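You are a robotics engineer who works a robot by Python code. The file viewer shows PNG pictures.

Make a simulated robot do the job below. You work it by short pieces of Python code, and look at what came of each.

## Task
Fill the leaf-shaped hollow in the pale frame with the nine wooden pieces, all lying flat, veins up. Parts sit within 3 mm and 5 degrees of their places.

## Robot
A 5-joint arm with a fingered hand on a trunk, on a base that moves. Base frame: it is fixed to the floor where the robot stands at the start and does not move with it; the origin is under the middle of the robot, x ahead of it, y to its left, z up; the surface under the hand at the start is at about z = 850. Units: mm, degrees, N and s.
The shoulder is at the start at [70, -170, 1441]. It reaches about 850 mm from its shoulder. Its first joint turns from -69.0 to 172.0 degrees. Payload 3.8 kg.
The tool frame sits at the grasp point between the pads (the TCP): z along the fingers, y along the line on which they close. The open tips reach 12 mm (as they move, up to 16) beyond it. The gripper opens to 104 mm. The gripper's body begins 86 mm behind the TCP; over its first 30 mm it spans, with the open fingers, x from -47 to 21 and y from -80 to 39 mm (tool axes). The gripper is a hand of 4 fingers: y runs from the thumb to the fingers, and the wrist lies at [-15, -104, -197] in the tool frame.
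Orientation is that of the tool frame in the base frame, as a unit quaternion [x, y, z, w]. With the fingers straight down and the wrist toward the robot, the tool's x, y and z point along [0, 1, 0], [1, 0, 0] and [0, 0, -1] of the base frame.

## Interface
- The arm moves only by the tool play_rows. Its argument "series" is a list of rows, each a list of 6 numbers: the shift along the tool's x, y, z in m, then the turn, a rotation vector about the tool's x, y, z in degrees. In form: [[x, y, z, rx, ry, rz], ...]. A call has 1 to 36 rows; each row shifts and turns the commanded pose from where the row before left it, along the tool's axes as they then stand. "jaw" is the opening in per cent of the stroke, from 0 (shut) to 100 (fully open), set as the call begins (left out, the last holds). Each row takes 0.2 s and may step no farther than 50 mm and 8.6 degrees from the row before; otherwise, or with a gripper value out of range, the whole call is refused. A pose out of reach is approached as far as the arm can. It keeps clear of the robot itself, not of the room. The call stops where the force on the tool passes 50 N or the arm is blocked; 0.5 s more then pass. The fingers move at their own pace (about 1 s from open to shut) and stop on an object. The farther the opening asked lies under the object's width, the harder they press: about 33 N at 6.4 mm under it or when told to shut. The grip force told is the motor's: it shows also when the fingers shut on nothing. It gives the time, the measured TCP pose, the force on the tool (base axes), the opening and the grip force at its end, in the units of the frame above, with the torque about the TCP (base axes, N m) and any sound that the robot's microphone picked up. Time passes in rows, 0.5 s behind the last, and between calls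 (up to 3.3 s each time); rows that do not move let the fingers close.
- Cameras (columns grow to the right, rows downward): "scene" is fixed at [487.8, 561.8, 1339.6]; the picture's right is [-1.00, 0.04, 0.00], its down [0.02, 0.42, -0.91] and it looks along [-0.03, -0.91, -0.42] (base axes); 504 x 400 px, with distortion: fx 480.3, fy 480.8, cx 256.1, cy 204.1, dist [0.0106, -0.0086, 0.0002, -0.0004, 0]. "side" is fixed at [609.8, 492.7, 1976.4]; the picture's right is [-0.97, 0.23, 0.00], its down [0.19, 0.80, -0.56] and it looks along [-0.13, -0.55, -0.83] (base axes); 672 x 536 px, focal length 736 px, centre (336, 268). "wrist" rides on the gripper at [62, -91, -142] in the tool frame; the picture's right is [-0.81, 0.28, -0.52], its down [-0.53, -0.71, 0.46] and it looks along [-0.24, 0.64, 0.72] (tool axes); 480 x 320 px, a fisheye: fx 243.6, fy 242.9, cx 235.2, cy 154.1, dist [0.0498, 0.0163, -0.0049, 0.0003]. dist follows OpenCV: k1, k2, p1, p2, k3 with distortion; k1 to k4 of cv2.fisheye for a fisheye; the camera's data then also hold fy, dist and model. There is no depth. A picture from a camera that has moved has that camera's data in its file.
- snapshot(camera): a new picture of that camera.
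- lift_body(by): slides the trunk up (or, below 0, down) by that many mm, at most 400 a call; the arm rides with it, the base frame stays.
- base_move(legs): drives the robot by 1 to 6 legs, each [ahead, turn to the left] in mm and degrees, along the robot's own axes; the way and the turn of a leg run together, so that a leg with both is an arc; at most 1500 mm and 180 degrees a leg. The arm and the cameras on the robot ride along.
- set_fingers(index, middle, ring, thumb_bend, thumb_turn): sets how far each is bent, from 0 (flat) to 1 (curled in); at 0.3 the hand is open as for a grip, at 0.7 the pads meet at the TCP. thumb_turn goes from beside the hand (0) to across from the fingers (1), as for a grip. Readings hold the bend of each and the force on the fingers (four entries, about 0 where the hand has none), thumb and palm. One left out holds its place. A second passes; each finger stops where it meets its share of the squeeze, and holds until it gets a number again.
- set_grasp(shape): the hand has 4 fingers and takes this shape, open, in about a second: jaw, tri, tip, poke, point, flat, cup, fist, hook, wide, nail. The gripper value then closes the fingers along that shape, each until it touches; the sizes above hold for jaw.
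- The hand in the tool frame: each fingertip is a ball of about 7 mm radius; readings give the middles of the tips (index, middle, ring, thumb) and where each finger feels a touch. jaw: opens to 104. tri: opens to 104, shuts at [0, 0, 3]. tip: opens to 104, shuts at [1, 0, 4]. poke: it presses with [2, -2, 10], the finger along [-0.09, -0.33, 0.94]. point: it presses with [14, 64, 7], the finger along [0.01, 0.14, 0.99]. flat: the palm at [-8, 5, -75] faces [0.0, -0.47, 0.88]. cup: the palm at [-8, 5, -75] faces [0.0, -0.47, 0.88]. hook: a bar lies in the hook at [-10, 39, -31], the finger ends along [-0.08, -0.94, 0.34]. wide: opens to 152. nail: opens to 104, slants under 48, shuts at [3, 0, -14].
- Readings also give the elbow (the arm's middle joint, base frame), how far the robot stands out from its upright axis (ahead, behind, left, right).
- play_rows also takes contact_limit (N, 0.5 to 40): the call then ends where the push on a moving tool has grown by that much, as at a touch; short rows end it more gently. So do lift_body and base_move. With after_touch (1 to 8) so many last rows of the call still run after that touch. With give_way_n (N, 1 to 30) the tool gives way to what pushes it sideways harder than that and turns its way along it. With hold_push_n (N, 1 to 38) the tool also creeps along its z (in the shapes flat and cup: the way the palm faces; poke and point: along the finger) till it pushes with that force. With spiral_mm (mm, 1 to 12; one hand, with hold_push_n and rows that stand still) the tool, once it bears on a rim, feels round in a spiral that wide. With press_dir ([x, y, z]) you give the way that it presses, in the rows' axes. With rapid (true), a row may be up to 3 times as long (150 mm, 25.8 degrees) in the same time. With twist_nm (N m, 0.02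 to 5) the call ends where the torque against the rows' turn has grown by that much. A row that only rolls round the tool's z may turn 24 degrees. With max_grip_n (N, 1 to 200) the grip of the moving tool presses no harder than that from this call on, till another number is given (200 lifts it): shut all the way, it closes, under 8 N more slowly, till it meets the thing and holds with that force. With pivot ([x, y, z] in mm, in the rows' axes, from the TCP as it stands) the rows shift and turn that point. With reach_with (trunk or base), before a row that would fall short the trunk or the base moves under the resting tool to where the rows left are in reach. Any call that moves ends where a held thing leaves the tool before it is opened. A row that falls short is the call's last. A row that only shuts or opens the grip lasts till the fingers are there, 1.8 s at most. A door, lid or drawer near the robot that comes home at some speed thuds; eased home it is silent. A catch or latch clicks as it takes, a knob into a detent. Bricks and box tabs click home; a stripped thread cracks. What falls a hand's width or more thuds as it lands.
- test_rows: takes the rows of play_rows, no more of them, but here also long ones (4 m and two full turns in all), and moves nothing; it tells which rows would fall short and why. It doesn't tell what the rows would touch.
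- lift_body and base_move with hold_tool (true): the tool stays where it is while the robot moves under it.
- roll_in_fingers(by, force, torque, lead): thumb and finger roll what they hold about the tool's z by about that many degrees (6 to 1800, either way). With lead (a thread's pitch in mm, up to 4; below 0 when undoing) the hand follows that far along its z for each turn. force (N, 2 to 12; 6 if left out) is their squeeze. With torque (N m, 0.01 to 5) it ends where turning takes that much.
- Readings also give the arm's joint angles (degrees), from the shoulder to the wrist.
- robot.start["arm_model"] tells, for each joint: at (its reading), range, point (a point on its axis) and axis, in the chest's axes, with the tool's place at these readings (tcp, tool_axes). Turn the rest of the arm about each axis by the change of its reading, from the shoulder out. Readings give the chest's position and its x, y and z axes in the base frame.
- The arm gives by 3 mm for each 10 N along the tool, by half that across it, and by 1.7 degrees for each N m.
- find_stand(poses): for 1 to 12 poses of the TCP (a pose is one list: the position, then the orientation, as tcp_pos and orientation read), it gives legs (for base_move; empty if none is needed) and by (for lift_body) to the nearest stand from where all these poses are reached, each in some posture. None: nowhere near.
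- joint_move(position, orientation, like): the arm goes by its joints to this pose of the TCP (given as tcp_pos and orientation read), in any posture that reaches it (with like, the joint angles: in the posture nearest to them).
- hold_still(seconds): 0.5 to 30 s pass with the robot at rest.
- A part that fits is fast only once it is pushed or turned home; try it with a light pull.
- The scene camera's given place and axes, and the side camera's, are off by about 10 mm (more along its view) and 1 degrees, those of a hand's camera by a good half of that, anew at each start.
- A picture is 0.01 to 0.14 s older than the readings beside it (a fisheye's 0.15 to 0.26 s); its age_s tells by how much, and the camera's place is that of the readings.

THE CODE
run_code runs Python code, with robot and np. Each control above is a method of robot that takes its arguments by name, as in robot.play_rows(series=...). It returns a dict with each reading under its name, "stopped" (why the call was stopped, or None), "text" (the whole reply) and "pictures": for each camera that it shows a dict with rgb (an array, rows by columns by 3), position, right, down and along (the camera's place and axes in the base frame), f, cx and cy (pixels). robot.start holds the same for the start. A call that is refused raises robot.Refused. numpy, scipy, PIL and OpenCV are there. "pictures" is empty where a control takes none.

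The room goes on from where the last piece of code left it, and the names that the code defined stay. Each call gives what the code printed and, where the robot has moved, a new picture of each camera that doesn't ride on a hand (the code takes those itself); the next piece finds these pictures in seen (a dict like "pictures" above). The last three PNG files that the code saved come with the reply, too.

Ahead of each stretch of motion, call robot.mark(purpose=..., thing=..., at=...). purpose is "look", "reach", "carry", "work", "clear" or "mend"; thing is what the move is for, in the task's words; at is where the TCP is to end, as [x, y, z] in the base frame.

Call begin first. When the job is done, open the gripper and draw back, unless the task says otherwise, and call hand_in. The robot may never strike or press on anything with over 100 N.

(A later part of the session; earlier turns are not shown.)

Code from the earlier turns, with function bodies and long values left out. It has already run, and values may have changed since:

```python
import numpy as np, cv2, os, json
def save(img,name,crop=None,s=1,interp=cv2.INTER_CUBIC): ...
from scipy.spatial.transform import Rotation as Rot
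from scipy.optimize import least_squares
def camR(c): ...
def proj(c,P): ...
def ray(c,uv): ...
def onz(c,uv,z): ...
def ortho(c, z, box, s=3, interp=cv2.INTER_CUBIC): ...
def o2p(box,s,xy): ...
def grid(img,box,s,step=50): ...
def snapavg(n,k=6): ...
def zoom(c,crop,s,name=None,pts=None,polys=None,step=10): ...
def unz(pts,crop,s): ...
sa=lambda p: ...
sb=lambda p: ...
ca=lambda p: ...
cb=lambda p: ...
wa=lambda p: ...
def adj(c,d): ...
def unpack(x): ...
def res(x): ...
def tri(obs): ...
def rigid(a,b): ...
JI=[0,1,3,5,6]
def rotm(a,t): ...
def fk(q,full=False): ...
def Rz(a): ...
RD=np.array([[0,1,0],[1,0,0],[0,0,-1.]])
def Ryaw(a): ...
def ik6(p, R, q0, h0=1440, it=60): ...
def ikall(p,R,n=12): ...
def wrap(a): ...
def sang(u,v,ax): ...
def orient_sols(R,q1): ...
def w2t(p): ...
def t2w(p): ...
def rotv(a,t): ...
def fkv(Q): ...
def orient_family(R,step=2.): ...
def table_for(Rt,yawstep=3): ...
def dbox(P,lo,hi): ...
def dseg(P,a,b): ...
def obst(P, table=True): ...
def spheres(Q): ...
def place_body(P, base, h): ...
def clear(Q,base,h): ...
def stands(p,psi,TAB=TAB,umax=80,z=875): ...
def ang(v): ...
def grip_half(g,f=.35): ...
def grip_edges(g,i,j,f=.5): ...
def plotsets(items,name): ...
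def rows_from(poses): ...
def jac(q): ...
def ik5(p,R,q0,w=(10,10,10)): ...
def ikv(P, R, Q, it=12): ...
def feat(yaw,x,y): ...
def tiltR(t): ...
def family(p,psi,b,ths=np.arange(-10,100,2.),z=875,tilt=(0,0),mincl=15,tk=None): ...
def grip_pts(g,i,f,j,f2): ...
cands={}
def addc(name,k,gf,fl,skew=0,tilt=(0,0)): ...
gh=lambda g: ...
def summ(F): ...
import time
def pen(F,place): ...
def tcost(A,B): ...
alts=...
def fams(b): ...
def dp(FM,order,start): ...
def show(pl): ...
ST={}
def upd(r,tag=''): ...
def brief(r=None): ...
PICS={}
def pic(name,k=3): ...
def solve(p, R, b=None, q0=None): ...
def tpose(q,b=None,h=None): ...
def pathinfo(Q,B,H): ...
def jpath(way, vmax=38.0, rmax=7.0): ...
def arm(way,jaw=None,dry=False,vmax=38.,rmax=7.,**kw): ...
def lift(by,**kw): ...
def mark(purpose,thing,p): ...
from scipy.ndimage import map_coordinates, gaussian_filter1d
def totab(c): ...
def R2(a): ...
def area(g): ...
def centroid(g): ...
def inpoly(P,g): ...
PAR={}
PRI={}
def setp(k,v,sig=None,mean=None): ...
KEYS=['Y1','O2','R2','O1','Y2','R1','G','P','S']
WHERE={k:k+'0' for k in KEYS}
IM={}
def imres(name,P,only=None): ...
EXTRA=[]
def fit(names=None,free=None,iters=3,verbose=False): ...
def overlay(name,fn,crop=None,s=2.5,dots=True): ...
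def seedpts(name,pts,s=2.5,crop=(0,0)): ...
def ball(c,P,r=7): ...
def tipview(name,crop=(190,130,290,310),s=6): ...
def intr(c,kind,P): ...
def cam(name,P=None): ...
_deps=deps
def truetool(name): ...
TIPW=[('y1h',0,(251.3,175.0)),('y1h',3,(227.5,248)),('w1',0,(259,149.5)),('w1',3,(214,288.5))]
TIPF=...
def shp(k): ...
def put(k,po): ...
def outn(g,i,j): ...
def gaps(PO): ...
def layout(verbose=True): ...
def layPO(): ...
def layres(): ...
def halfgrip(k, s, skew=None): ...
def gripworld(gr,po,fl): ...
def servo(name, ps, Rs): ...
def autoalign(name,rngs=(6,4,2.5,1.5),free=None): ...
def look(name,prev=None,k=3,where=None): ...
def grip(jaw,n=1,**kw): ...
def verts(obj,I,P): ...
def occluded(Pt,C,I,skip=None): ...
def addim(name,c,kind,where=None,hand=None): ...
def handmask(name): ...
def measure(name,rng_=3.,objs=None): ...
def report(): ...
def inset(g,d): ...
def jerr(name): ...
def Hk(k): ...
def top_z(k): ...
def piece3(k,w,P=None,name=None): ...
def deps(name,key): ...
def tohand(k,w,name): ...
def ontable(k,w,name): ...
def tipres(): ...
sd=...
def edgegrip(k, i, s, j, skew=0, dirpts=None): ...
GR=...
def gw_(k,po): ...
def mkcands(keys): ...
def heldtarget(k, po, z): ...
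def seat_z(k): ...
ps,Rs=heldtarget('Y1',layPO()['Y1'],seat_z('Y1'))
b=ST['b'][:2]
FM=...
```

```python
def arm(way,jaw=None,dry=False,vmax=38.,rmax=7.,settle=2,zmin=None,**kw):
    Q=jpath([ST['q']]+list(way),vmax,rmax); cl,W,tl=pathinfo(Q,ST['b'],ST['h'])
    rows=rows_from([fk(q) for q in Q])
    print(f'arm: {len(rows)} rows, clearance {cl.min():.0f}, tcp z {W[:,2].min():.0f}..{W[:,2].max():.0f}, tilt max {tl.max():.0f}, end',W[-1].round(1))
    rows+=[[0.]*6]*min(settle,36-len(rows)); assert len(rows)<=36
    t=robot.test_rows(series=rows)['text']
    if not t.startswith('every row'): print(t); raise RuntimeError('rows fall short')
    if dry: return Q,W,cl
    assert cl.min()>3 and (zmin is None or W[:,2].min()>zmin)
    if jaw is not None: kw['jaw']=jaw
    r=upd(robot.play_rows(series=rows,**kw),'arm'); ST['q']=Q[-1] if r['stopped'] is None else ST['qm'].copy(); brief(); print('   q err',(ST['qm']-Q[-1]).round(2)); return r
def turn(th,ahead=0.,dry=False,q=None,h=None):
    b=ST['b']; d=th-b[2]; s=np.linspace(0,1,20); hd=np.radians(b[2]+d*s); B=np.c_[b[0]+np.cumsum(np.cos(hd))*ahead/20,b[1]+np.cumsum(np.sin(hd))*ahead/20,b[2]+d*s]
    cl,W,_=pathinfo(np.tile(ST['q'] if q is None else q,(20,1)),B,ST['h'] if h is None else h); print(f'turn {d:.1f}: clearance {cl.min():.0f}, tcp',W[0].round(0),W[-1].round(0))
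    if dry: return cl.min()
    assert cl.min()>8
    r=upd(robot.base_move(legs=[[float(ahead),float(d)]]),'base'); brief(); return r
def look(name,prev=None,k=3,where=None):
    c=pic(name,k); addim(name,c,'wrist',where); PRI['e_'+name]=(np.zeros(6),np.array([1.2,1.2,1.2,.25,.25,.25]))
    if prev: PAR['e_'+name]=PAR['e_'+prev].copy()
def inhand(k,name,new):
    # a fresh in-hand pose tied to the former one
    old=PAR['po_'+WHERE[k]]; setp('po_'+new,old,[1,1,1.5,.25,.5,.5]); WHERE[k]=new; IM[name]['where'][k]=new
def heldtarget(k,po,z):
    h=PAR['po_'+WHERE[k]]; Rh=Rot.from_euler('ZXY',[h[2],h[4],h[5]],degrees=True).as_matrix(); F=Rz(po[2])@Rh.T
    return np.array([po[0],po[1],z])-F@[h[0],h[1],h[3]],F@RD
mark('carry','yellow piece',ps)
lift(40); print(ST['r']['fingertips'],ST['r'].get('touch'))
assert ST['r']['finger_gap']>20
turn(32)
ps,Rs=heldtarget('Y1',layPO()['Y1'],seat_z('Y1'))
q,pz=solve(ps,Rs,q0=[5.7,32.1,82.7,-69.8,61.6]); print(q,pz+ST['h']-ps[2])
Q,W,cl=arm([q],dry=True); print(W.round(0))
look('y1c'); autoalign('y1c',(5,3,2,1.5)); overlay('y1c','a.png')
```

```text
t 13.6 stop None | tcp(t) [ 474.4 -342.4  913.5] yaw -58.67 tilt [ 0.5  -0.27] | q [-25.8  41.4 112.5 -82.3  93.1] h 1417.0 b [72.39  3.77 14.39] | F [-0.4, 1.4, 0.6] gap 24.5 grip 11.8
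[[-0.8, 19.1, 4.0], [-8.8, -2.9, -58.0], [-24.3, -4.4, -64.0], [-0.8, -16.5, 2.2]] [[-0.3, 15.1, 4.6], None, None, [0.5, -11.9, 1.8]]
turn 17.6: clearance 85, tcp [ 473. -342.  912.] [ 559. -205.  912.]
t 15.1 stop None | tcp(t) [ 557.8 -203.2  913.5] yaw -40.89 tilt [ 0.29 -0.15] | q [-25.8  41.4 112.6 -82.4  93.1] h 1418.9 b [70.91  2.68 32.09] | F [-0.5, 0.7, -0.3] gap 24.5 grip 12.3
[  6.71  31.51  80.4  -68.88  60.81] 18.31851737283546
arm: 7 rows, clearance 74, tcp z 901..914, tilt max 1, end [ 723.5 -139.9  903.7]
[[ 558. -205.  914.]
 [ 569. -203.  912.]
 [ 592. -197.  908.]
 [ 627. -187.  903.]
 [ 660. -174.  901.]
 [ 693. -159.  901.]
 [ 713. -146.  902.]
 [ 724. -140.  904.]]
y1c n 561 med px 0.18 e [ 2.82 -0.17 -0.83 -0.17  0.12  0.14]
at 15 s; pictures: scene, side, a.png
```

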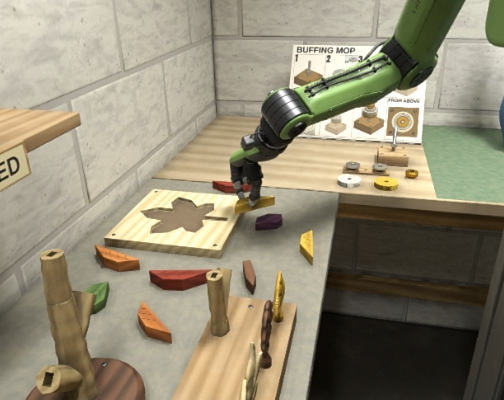

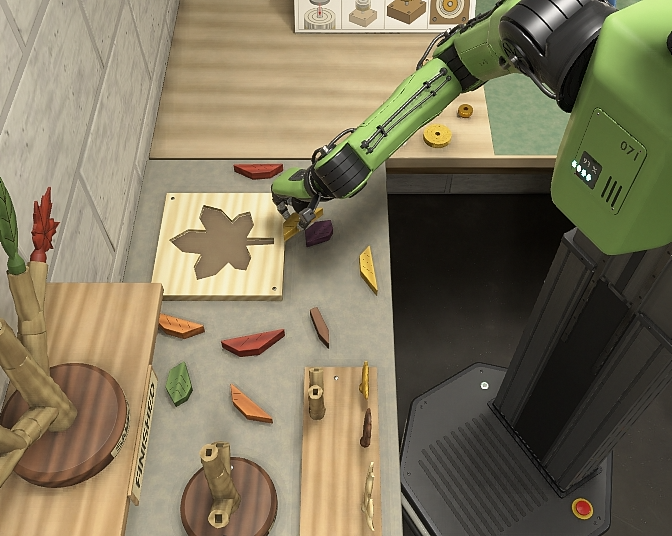

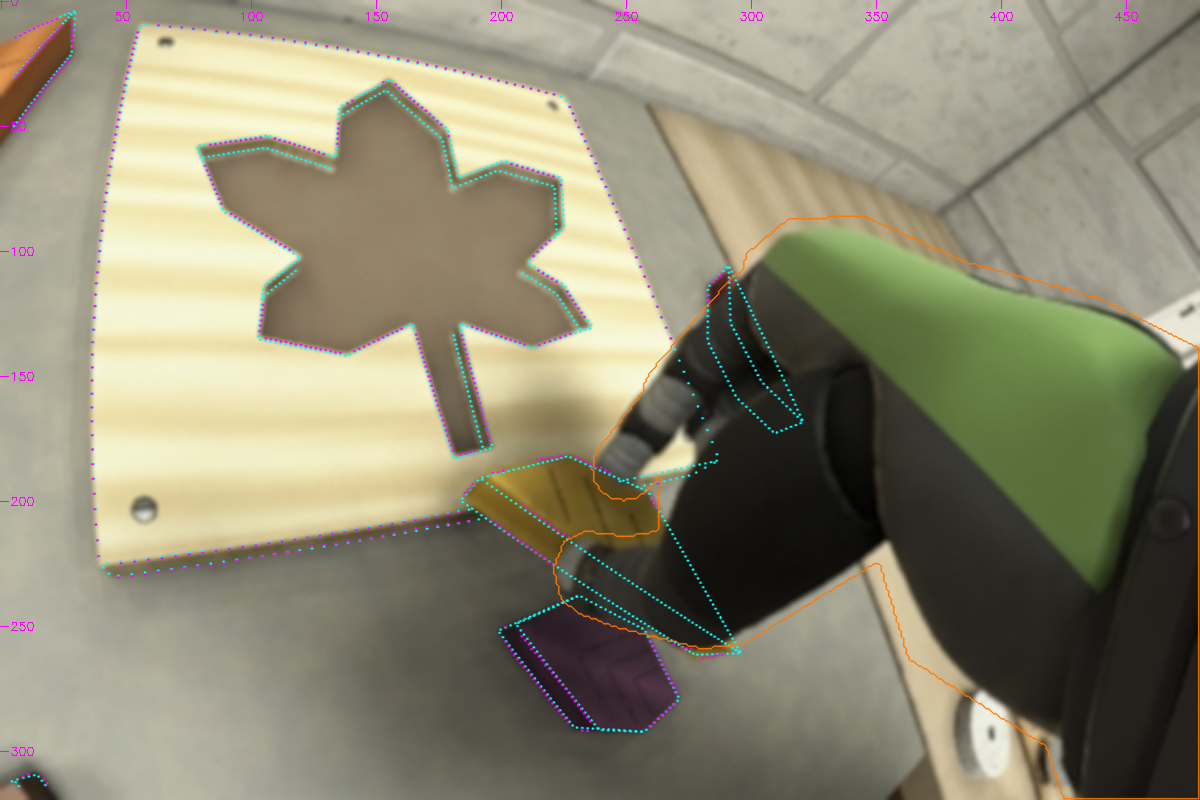

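```python
inhand('Y1','y1c','Y1bh'); PRI['po_Y1bh']=(PAR['po_Y1h'].copy(),np.array([1.5,1.5,1.5,1,2,2.]))
def refit(n=2,rg=1.8,names=None):
    global sd
    for it in range(n):
        for nm in (names or IM): measure(nm,rg)
        sd=fit(iters=2,verbose=it==n-1)
t0=time.time(); refit(3,2.2); print(time.time()-t0); report()
ps,Rs=heldtarget('Y1',layPO()['Y1'],seat_z('Y1'))
q,pz=solve(ps,Rs,q0=q); print(ps,q,pz+ST['h']-ps[2])
zoom(IM['y1c']['c'],(170,150,310,280),7,'a.png'); zoom(IM['y1g']['c'],(170,150,310,280),7,'b.png'); overlay('y1c','c.png',(170,150,310,280),7)
```

```text
n 4051 median |r| px 0.076
17.758518934249878
zt [851.76] [0.83]
Hf [19.42] [0.12]
D [7.] [3.]
c_side [-3.23 -1.94  4.42  0.1  -0.02 -0.24] [3.18 2.31 5.15 0.11 0.13 0.14]
c_scene [-1.99  0.33 11.92  0.95  0.96 -0.25] [2.92 1.14 3.76 0.12 0.18 0.08]
c_wrist [-3.45 -3.58  7.2  -0.45  0.34  0.47] [0.54 0.65 0.91 0.17 0.17 0.15]
bias [0.09 0.13 0.26] [0.04 0.04 0.05]
e_start [ 0.12  0.09 -0.09 -0.03  0.05  0.03] [0.58 0.57 0.51 0.1  0.1  0.09]
e_w1 [-0.68  0.02 -0.84  0.01  0.    0.01] [0.55 0.54 0.49 0.1  0.1  0.09]
e_y1h [ 0.44 -3.25 -0.37 -0.31 -0.66  1.15] [0.49 0.5  0.46 0.13 0.1  0.09]
k_wrist [-0.51 -0.8  -1.41 -0.22  0.02] [0.18 0.67 0.64 0.1  0.09]
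k_side [0.11 0.26 0.04 0.   0.04] [0.27 0.98 0.98 0.1  0.09]
k_scene [-0.01  0.24 -0.49  0.    0.02] [0.24 0.91 0.96 0.1  0.1 ]
e_y1m [-0.89 -1.15  0.26 -0.14 -0.1  -0.02] [0.46 0.45 0.43 0.1  0.09 0.09]
e_y1b [ 0.02  0.4   0.65  0.1  -0.04 -0.02] [0.46 0.45 0.45 0.1  0.09 0.09]
e_y1g [ 0.17 -0.11  0.9   0.06  0.04 -0.  ] [0.46 0.45 0.45 0.1  0.1  0.09]
po_Y1h [-1.34 -7.15 85.42 -2.14 -0.74 -0.35] [0.89 0.88 1.04 0.73 0.29 0.15]
e_y1c [ 2.2  -0.19 -0.63 -0.12  0.1   0.13] [0.57 0.61 0.47 0.1  0.1  0.09]
po_Y1bh [-1.42 -6.77 84.65 -1.28  0.69 -1.03] [0.89 0.87 1.04 0.73 0.51 0.78]
gaps [0.63 1.3 ] 0.09198651177411457
[ 722.22 -140.27  884.7 ] [  5.78  32.94  85.63 -72.95  60.72] 42.97138910536205
at 15 s; pictures: a.png, b.png, c.png
```

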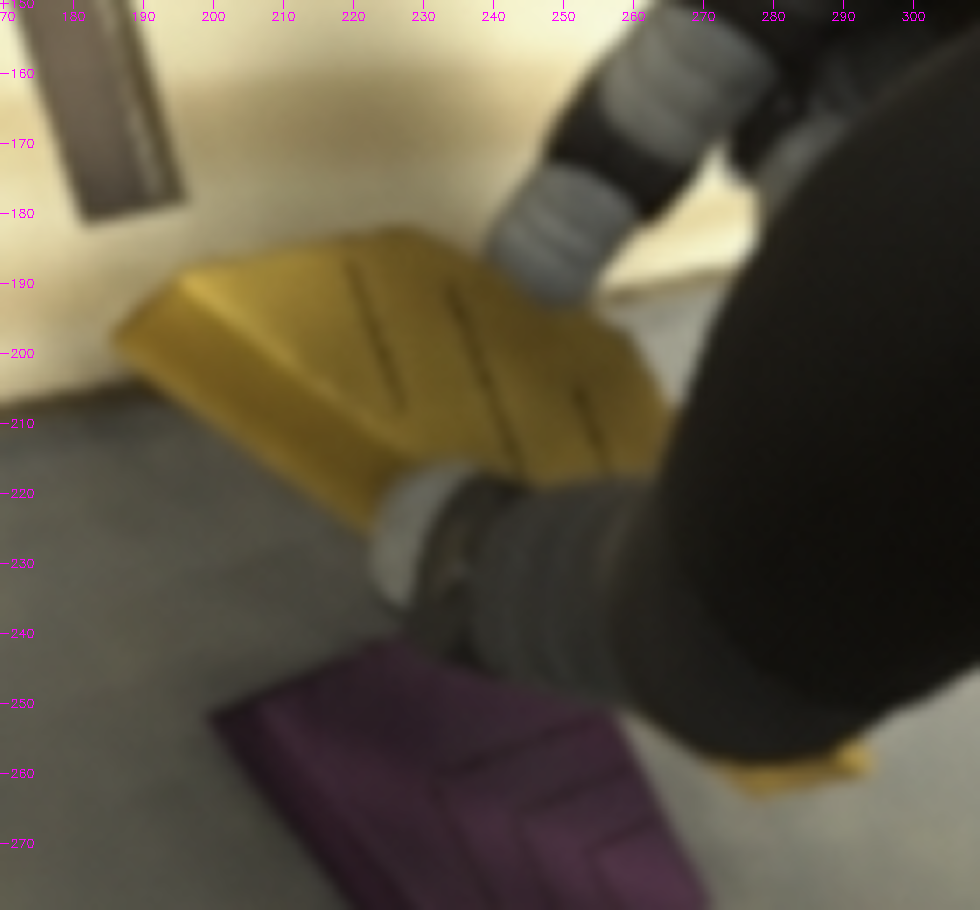

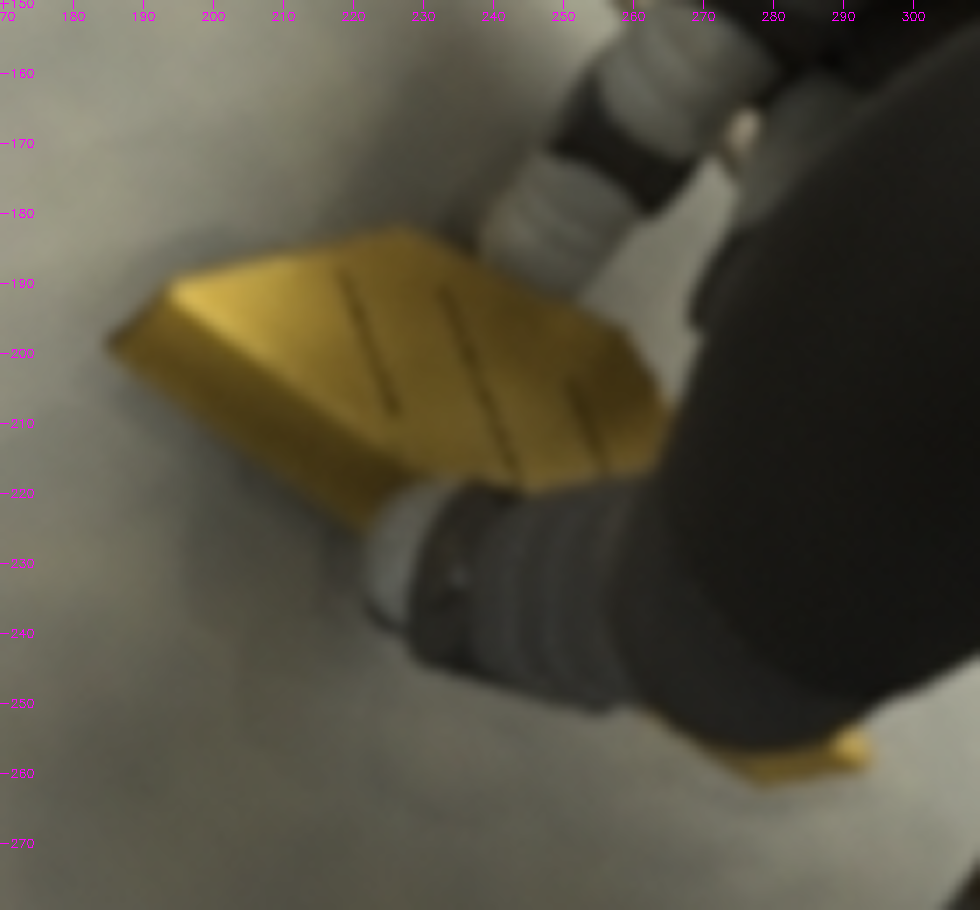

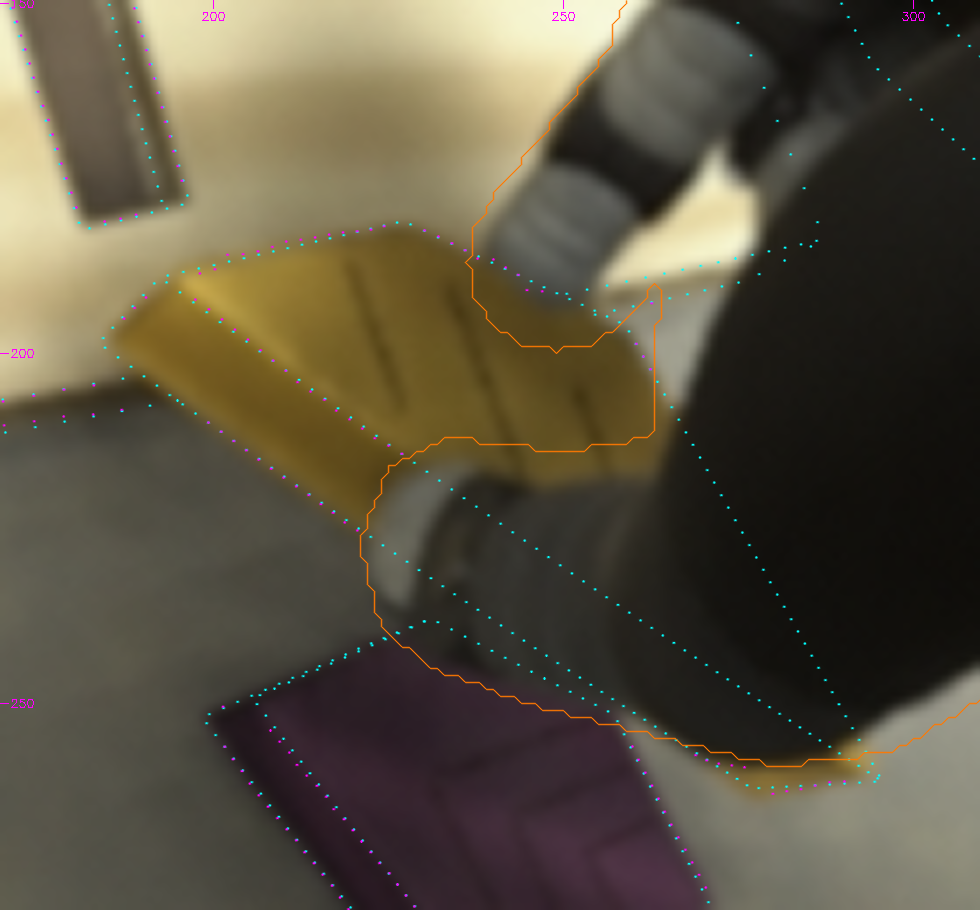

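```python
def armmask(c,link):
    I=IM[link]; p,R=truetool(link); pc=PICS[link]; P,rad,_,_=spheres(pc['q'][None]); W=place_body(P,pc['b'][None],np.array([pc['h']]))[0]
    caps=[(W[i],W[i+1],rad[i]-8) for i in range(13)]; tp=I['tips']; t=lambda x:p+R@np.array(x,float)
    caps+=[(t([-15,-104,-197]),t([-12,-45,-120]),42),(t([-12,-45,-120]),t([-12,15,-85]),36),(t([62,-91,-142]),t([20,-100,-190]),22),(t([-18,25,-70]),t([-18,-3,-52]),19),(t([-18,25,-70]),t([-10,20,-90]),24),
           (t(tp[0]),t([1,tp[0][1]+12,-28]),9),(t([1,tp[0][1]+12,-28]),t([3,35,-68]),11),(t(tp[3]),t([0,tp[3][1]-6,-18]),9),(t([0,tp[3][1]-6,-18]),t([0,tp[3][1]-12,-45]),13),(t([0,tp[3][1]-12,-50]),t([-5,-40,-100]),24)]
    out=[]
    for a,b_,r in caps:
        if min((a-c['position'])@c['along'],(b_-c['position'])@c['along'])<150: continue
        out.append(cv2.convexHull(np.vstack([ball(c,a,r+1),ball(c,b_,r+1)]).round().astype(np.int32))[:,0].tolist())
    return out
def lookfix(link,kinds=('side','scene')):
    for kd in kinds:
        nm=link+'_'+kd; addim(nm,snapavg(kd,1),kd,IM[link]['where']); IM[nm]['name']=link; IM[nm]['link']=link
        IM[nm]['hand']=IM[kd+'0']['hand']+armmask(cam(nm),link)
def deps(name,key):
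    I=IM[name]
    if key=='k_'+I['kind']: return list(I['obs'])
    if 'link' in I and key=='e_'+I['link']: return [o for o in I['obs'] if o in KEYS and I['where'][o].endswith('h')]
    if key.startswith('H_'): return _deps(name,'sh_'+key[2:])
    return _deps(name,'Hp' if key=='tb' else key)
arm([q],zmin=895)
look('y1p0'); autoalign('y1p0',(4,3,2,1.5))
pt,Rt=truetool('y1p0'); print(pt-ps)
lift(ps[2]+11.5-pt[2],contact_limit=5)
look('y1p1'); inhand('Y1','y1p1','Y1ch'); PRI['po_Y1ch']=(PAR['po_Y1bh'].copy(),np.array([1,1,1.,.6,1.5,1.]))
autoalign('y1p1',(4,3,2,1.5),['e_y1p1','po_Y1ch']); lookfix('y1p1')
grp=['y1p1','y1p1_side','y1p1_scene']
for rg in(2.5,2,1.5):
    for n in grp: measure(n,rg)
    s_=fit(grp,['e_y1p1','po_Y1ch'])
print(PAR['po_Y1ch'],s_['po_Y1ch'])
overlay('y1p1','a.png'); overlay('y1p1_side','b.png',(170,190,290,300),8); overlay('y1p1_scene','c.png',(110,160,230,260),8)
```

```text
arm: 7 rows, clearance 85, tcp z 912..928, tilt max 1, end [ 722.2 -140.3  927.7]
t 17.2 stop None | tcp(t) [ 722.6 -139.4  927.3] yaw -27.02 tilt [-0.46 -1.21] | q [  5.8  33.   86.  -73.6  60.6] h 1418.9 b [71.2   3.16 32.05] | F [-0.6, -0.5, -0.3] gap 24.5 grip 11.5
   q err [ 0.02  0.06  0.37 -0.65 -0.12]
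y1p0 n 553 med px 0.19 e [ 0.17 -1.59 -0.06  0.19  0.06  0.33]
[ 1.48 -0.43 42.54]
t 19.8 stop None | tcp(t) [ 723.9 -139.5  896.9] yaw -27.02 tilt [-0.35 -1.17] | q [  5.9  32.8  85.4 -73.   60.6] h 1388.8 b [72.75  3.97 32.05] | F [-0.8, 0.5, -1.0] gap 24.5 grip 12.0
y1p1 n 590 med px 0.17 e [-1.31 -1.69  0.11  0.24  0.05  0.31]
[-1.6  -7.72 85.42 -1.63  0.31 -0.38] [0.2  0.13 0.21 0.29 0.36 0.49]
at 20 s; pictures: scene, side, a.png, b.png, c.png
```

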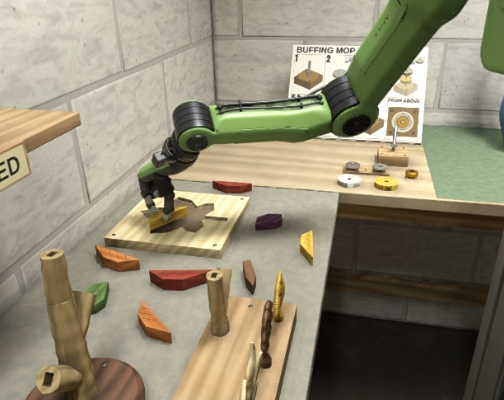

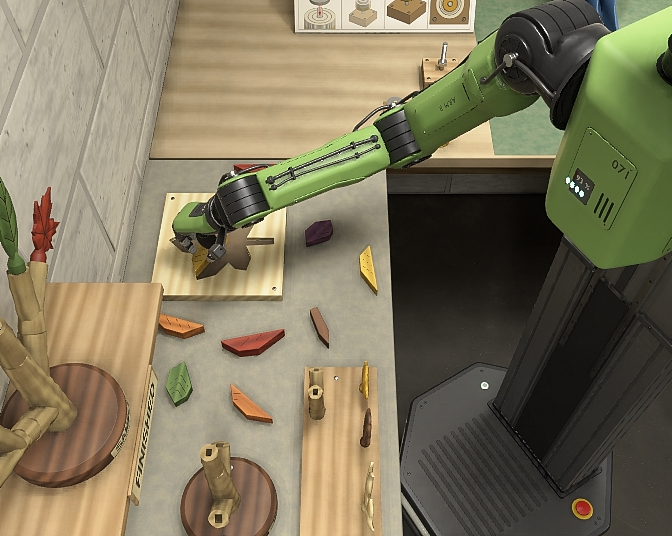

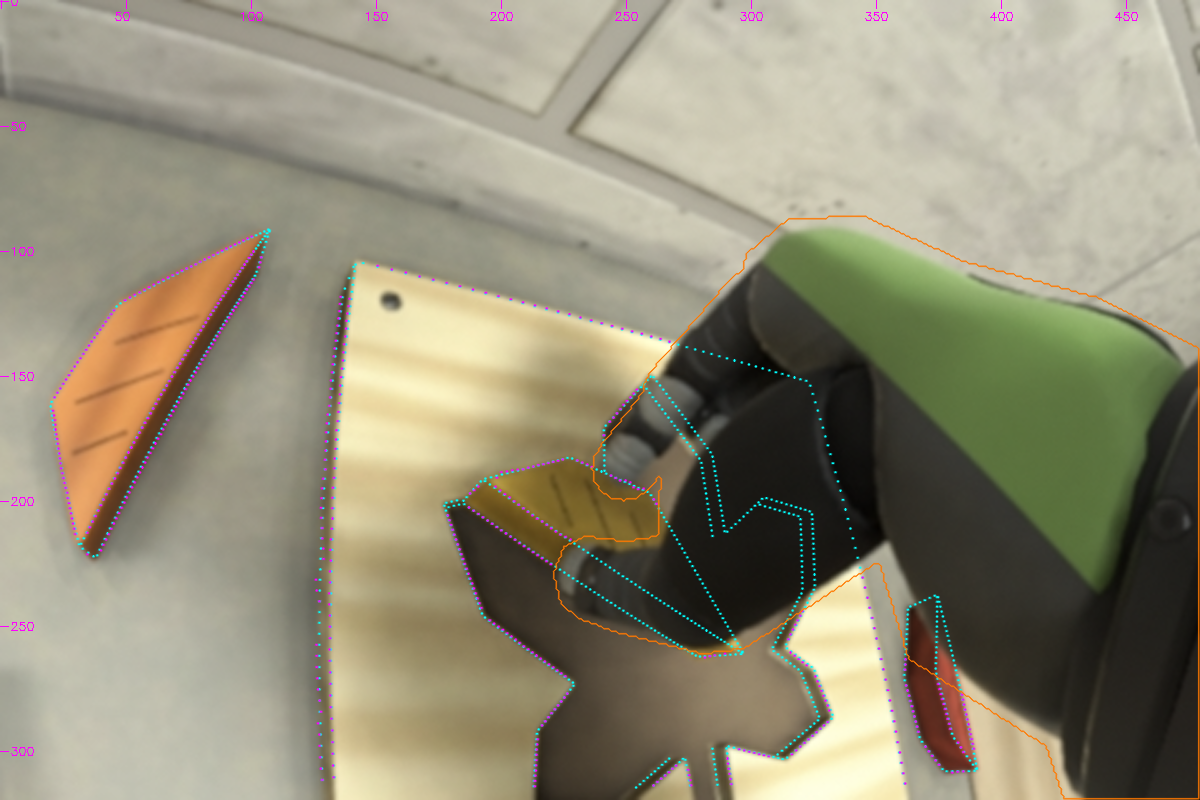

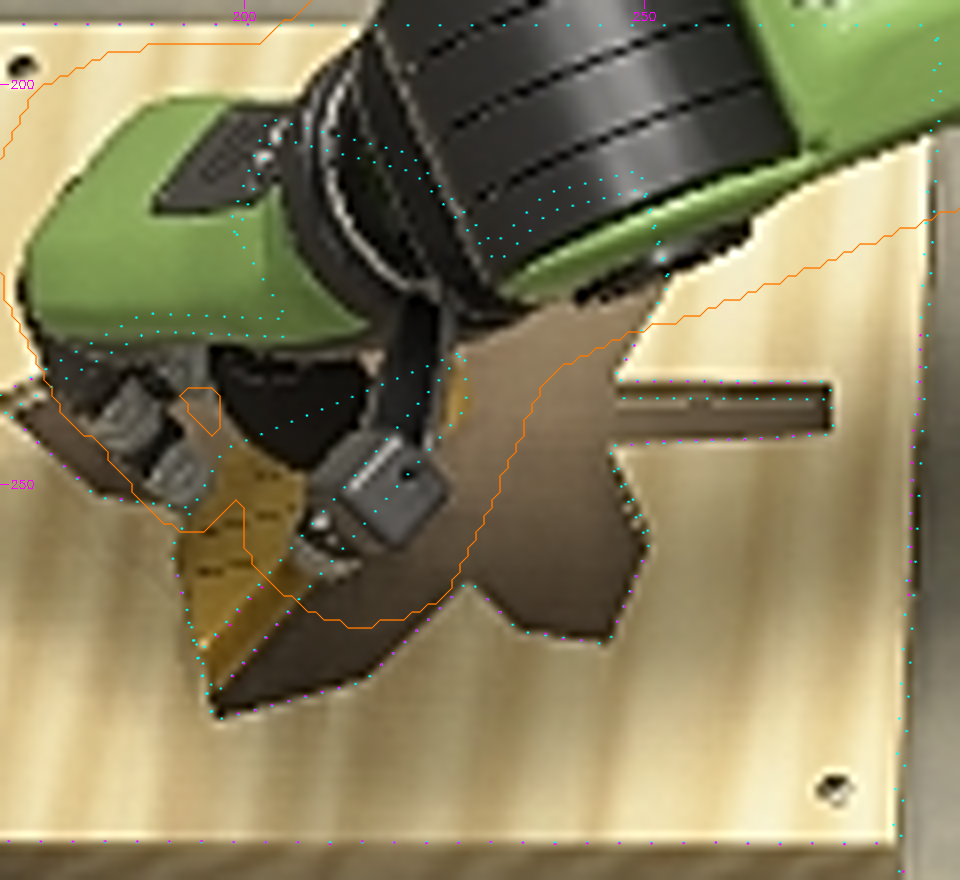

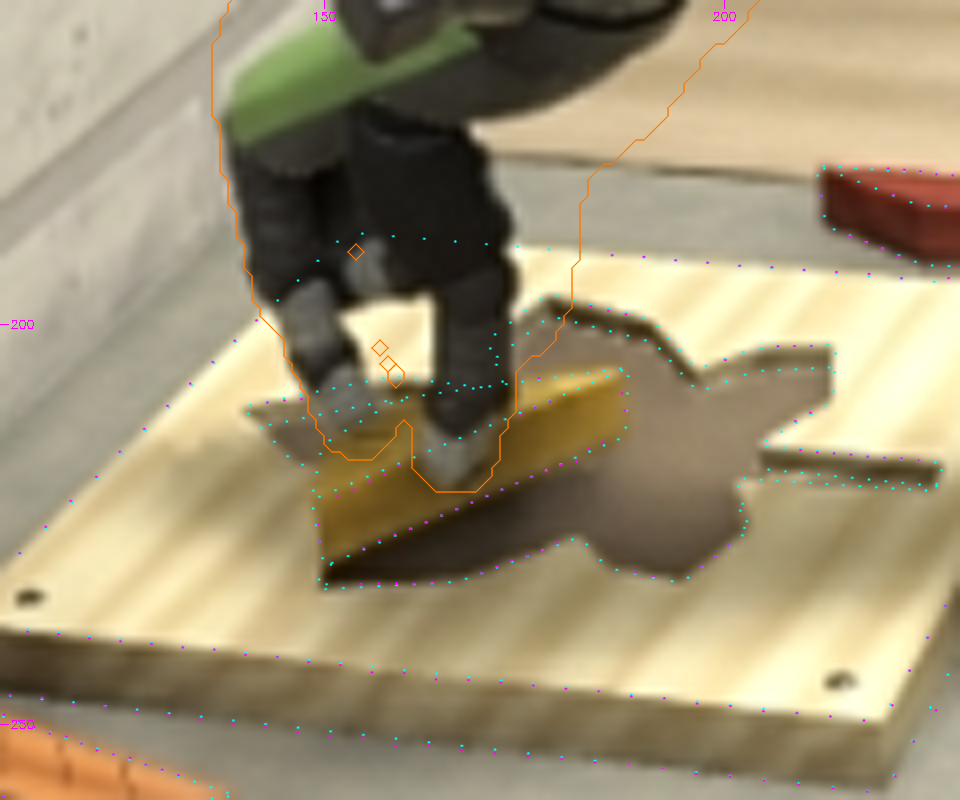

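```python
IM['y1p0']['where']['Y1']='Y1ch'
refit(2)
def worldpose(k,name):
    t,b=piece3(k,IM[name]['where'][k],None,name); R,tt,th=rigid(shp(k),(t[:,:2]*.25+ (b[:,:2]+ (shp(k)-inset(shp(k),PAR['tb'][0]))@R2(ang(t[3,:2]-t[0,:2])-ang(shp(k)[3]-shp(k)[0])).T)*.75))
    return np.r_[tt,th],b[:,2]-(PAR['zt'][0]+PAR['Hf'][0])
def status(k,name):
    po,zb=worldpose(k,name); PO={j:PAR['po_'+w][:3] for j,w in WHERE.items() if w.endswith('s')}; PO[k]=po; gw,gp=gaps(PO); tg=layPO()[k]
    d=R2(tg[2]).T@(po[:2]-tg[:2]); print(k,'off place: along %.2f left %.2f turn %.2f'%(d[0],d[1],wrap(po[2]-tg[2])),'| underside over rim',zb.round(1))
    print('   wall',{a[1]:v.round(1).tolist() for a,v in gw.items() if a[0]==k},'neighbours',{a:v.round(1).tolist() for a,v in gp.items() if k in a}); return po
status('Y1','y1p1'); print(PAR['po_Y1ch'],PAR['e_y1p1'],PAR['lay'][-2:],PAR['tb'],PAR['c_wrist'],PAR['k_wrist'])
# depth of the hollow from the bright line at the foot of its walls
def depth(name):
    I=IM[name]; c=cam(name); g=PAR['leaf'].reshape(-1,2); zf=PAR['zt'][0]+PAR['Hf'][0]; out=[]
    for obj,a,b,ty,t,u,nr,Lp in I['segs']:
        if obj=='leaf' and ty=='b' and len(t)>8:
            a-=23;b-=23; ds=np.arange(3,12,.25); tt=t[2:-2]; pr=[]
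            if handmask(name)[u[:,1].astype(int),u[:,0].astype(int)].any(): continue
            for d in ds:
                uv=proj(c,np.c_[g[a]+tt[:,None]*(g[b]-g[a]),np.full(len(tt),zf-d)]); pr.append(map_coordinates(I['f'][...,1],[uv[:,1],uv[:,0]],order=3).mean())
            pr=np.array(pr); j=np.where((pr[1:-1]>pr[:-2])&(pr[1:-1]>pr[2:]))[0]+1; out.append((a,ds[j].tolist()))
    return out
for n in('y1c','y1m','y1h','y1p0'): print(n,depth(n))
```

```text
n 6196 median |r| px 0.078
Y1 off place: along -1.49 left -1.53 turn 0.41 | underside over rim [5.7 4.8 4.3 4. ]
   wall {1: [-0.5, -0.3], 2: [0.8, 1.1]} neighbours {}
[-1.43 -7.33 85.   -1.53  0.56 -0.02] [-0.93 -0.78  0.23  0.08 -0.06  0.13] [0.61 1.39] [0.58] [-2.74 -2.98  6.21 -0.47  0.53  0.46] [-0.59 -0.77 -0.57  0.05  0.28]
y1c [(0, [7.25]), (1, [8.5]), (2, [9.0]), (3, [7.25]), (4, [9.5]), (10, [8.5]), (19, [7.75]), (20, [7.5]), (22, [8.25])]
y1m [(3, [7.0]), (6, [7.75])]
y1h []
y1p0 [(7, [8.25]), (8, []), (13, [8.75]), (19, [])]
at 20 s; pictures: none, as the robot has not moved
```

```python
def nudgeq(d,dyaw=0.,dtilt=(0,0),wz=.3,wt=.8,about=None):
    pc,Rc=tpose(ST['q']); Rn=Rot.from_rotvec([dtilt[0],dtilt[1],0],degrees=True).as_matrix()@Rz(dyaw)@Rc
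    a=np.zeros(3) if about is None else Rc.T@np.array(about)      # point of the tool whose shift is meant
    def f(q):
        p,R=tpose(q); return np.r_[(p+R@a-pc-Rc@a-d)*[1,1,wz]*3,Rot.from_matrix(R@Rn.T).as_rotvec(degrees=True)*[wt,wt,3]]
    q=least_squares(f,ST['q']).x; p,R=tpose(q); print('nudge',(p-pc).round(2),Rot.from_matrix(R@Rc.T).as_rotvec(degrees=True).round(2),'dq',(q-ST['q']).round(2)); return q
def correct(k,name,along=0.,left=0.,dz=0.,**kw):
    po,zb=worldpose(k,name); tg=layPO()[k]; want=tg[:2]+R2(tg[2])@[along,left]; p,R=truetool(name)
    return nudgeq(np.r_[want-po[:2],dz],float(wrap(tg[2]-po[2])),about=np.r_[po[:2]-p[:2],-15],**kw)
def heldlook(k,name,prev,fix=True,sig=(.5,.5,.6,.4,1.,.6)):
    look(name); old=PAR['po_'+WHERE[k]].copy(); new=name+'_h'; inhand(k,name,new); PRI['po_'+new]=(old,np.array(sig,float))
    autoalign(name,(4,3,2),['e_'+name]); grp=[name]
    if fix: lookfix(name); grp+=[name+'_side',name+'_scene']
    for rg in(2.5,2,1.5):
        for n in grp: measure(n,rg)
        s_=fit(grp,['e_'+name,'po_'+new])
    print('in hand',PAR['po_'+new],'sd',s_['po_'+new]); return status(k,name)
q=correct('Y1','y1p1',along=-.6,left=-.15)
arm([q]); heldlook('Y1','y1p2','y1p1');
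```

```text
nudge [-0.61  1.39  0.02] [ 0.23  0.13 -0.4 ] dq [ 0.14 -0.16  0.04 -0.38  0.3 ]
arm: 1 rows, clearance 71, tcp z 898..898, tilt max 1, end [ 723.3 -138.1  897.6]
t 20.9 stop None | tcp(t) [ 722.8 -138.1  895.5] yaw -27.39 tilt [-0.09 -0.92] | q [  5.9  32.7  85.5 -73.3  60.9] h 1388.8 b [72.75  3.97 32.05] | F [0.6, -0.6, -1.4] gap 24.5 grip 12.1
   q err [-0.02 -0.08 -0.18  0.03 -0.12]
y1p2 n 595 med px 0.08 e [-0.22 -1.72  0.07  0.06 -0.06  0.07]
in hand [-1.49 -7.37 85.19 -1.48  0.36  0.13] sd [0.16 0.11 0.19 0.24 0.34 0.39]
Y1 off place: along -1.38 left -0.06 turn 0.17 | underside over rim [5.1 4.1 3.7 3.4]
   wall {1: [0.9, 1.0], 2: [1.6, 1.8]} neighbours {}
at 21 s; pictures: scene, side
```

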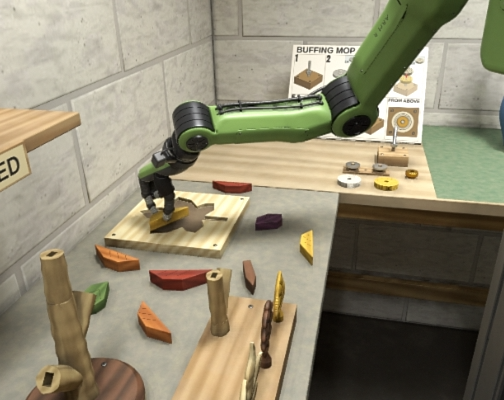

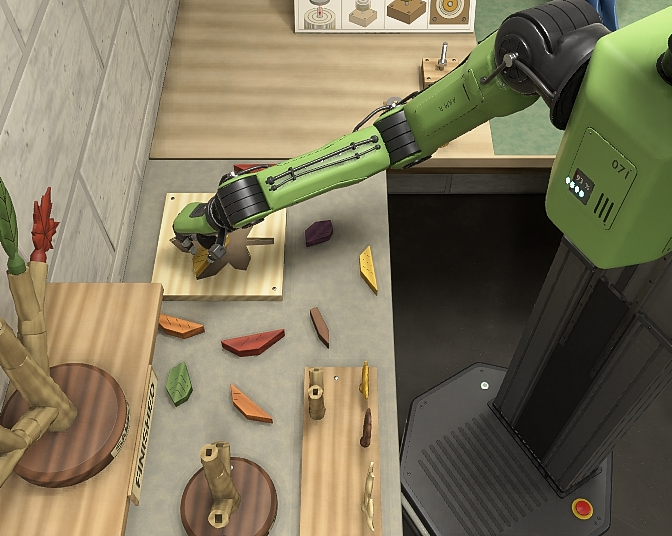

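```python
r=lift(-12,contact_limit=3); print(r['text'][:200])
heldlook('Y1','y1p3','y1p2'); print(ST['r'].get('touch'),ST['r']['finger forces'])
overlay('y1p3','a.png',(150,130,350,320),5,dots=False)
```

```text
t 22.2 stop None | tcp(t) [ 723.  -136.6  885.2] yaw -27.39 tilt [-0.09 -0.92] | q [  6.1  32.7  85.8 -73.7  60.9] h 1375.2 b [73.5   3.02 32.05] | F [-0.8, 0.4, 0.1] gap 24.4 grip 11.9
clock: 22.2
tcp_pos: [667.4, -309.8, 885.2]
orientation: [0.912, 0.41, -0.007, 0.004]
contact_force: [-0.8, 0.4, 0.1]
torque: [-0.02, 0.02, 0.0]
finger_gap: 24.4
grasp_force: 11.9
shape: tip
bend: [0.
y1p3 n 584 med px 0.07 e [-0.64 -2.38  0.6  -0.04 -0.09 -0.03]
in hand [-1.49 -7.13 85.02 -1.47  0.45  0.14] sd [0.16 0.13 0.19 0.24 0.38 0.4 ]
Y1 off place: along -0.84 left 0.72 turn -0.05 | underside over rim [-5.9 -6.9 -7.4 -7.7]
   wall {1: [1.6, 1.5], 2: [1.7, 1.8]} neighbours {}
[[-1.1, 15.0, 4.1], None, None, [-0.6, -13.7, 2.4]] [9.8, 0.0, 0.0, 0.0, 9.9, 0.0]
at 22 s; pictures: scene, side, a.png
```

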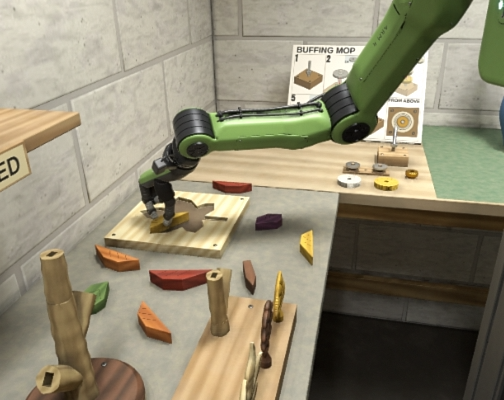

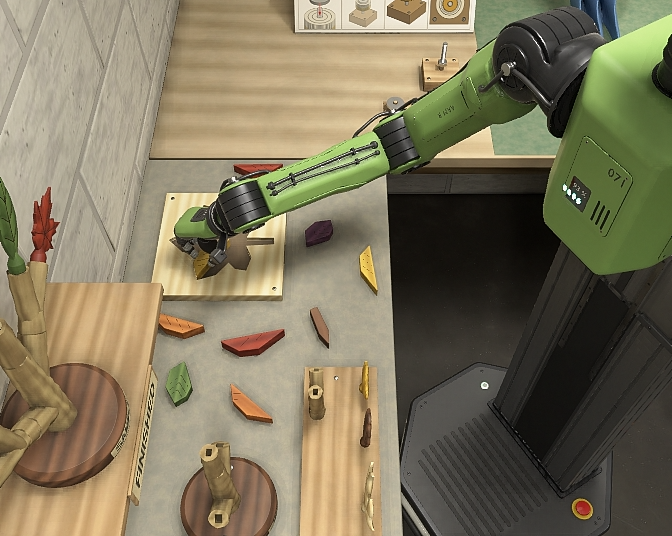

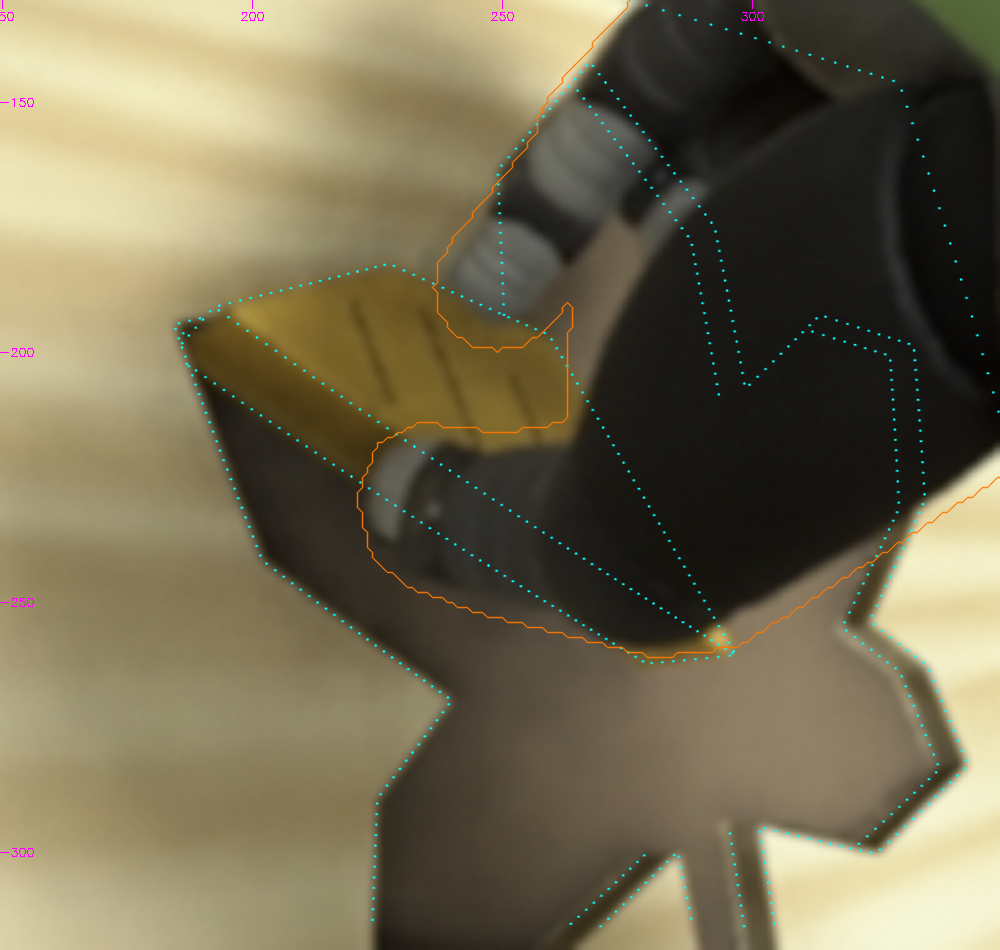

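```python
q=correct('Y1','y1p3',along=0.1,left=-.7,dz=-1.2,wz=1)
r=arm([q],contact_limit=4); print(r.get('mean force'))
heldlook('Y1','y1p4','y1p3'); print(ST['r'].get('touch'),ST['r']['finger forces'])
```

```text
nudge [ 1.7   0.03 -1.2 ] [0.04 0.02 0.05] dq [ 0.32 -0.1  -0.64  0.4  -0.21]
arm: 1 rows, clearance 56, tcp z 883..884, tilt max 1, end [ 725.8 -139.   882.8]
t 23.0 stop None | tcp(t) [ 724.6 -136.7  883.8] yaw -27.39 tilt [-0.09 -0.92] | q [  6.4  32.6  85.2 -73.5  60.6] h 1375.2 b [73.02  2.9  32.04] | F [-2.0, -0.3, 2.0] gap 24.4 grip 11.9
   q err [ 0.17 -0.08  0.16 -0.56 -0.21]
[-1.65, -0.81, 0.28]
y1p4 n 580 med px 0.08 e [ 0.   -1.21  0.61  0.08 -0.06  0.11]
in hand [-1.73 -7.06 84.73 -1.59  0.26  0.58] sd [0.15 0.13 0.17 0.24 0.37 0.38]
Y1 off place: along 0.41 left -0.51 turn -0.27 | underside over rim [-6.6 -7.9 -8.6 -9.1]
   wall {1: [0.1, -0.0], 2: [-0.1, -0.1]} neighbours {}
[[-1.3, 13.8, 3.1], None, None, [-1.0, -13.2, 2.9]] [9.0, 0.0, 0.1, 0.1, 10.6, 0.0]
at 23 s; pictures: scene, side
```

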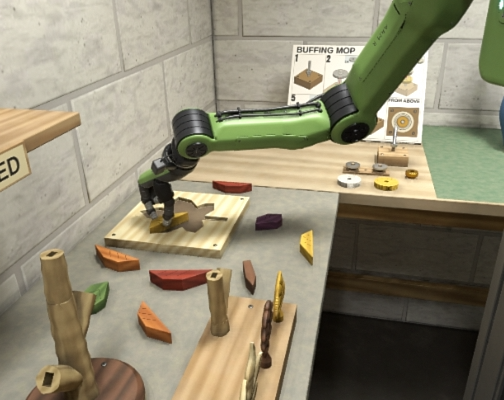

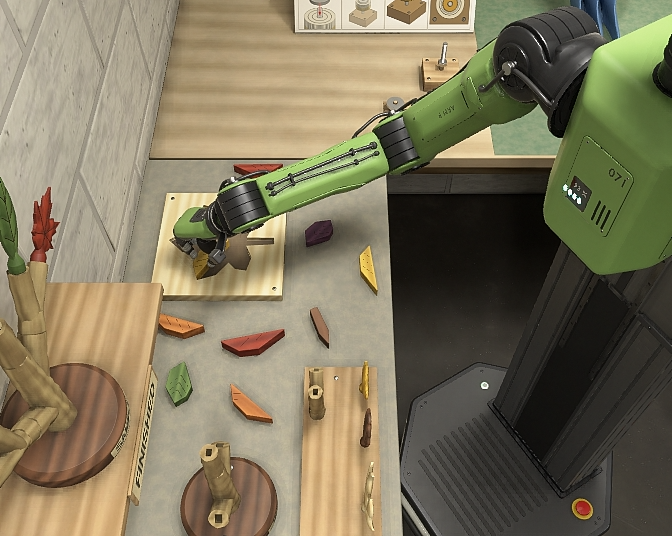

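```python
po,zb=worldpose('Y1','y1p4')
mark('clear','yellow piece',np.r_[ps[:2],ps[2]+35])
grip(42); lift(35)
def seated(k,po,tag='s'):
    setp('po_'+k+tag,[po[0],po[1],po[2],0,0,0],[3,3,3,1e-3,1e-3,1e-3]); WHERE[k]=k+tag
seated('Y1',po); PAR['D'][0]=8.5
look('y1r'); autoalign('y1r',(4,3,2),['e_y1r']); lookfix('y1r'); grp=['y1r','y1r_side','y1r_scene']
for rg in(2.5,2,1.5):
    for n in grp: measure(n,rg)
    s_=fit(grp,['e_y1r','po_Y1s','D'])
print(PAR['D'],s_['D']); status('Y1','y1r'); overlay('y1r','a.png',(100,130,350,320),4,dots=False)
```

```text
t 24.5 stop None | tcp(t) [ 724.9 -136.5  882.4] yaw -27.38 tilt [-0.19 -0.97] | q [  6.4  32.6  85.1 -73.3  60.7] h 1375.2 b [73.48  3.12 32.05] | F [-0.4, 0.7, -1.3] gap 44.2 grip 0.0
   tips [0.2, 28.9, 4.0] [0.0, -29.7, 3.6] [0.0, 0.1, 0.1, 0.0, 0.0, 0.0] {}
t 25.6 stop None | tcp(t) [ 725.4 -137.8  917.8] yaw -27.49 tilt [-0.36 -1.17] | q [  6.4  32.7  85.7 -73.9  60.7] h 1405.6 b [72.56  3.92 32.04] | F [-0.4, 0.0, 0.0] gap 44.6 grip 0.0
y1r n 577 med px 0.08 e [-0.89 -1.44 -0.21  0.21 -0.05  0.12]
[7.32] [0.31]
Y1 off place: along 0.70 left -0.32 turn 0.81 | underside over rim [-7.3 -7.3 -7.3 -7.3]
   wall {1: [0.1, 0.5], 2: [-0.1, 0.5]} neighbours {}
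at 26 s; pictures: scene, side, a.png
```

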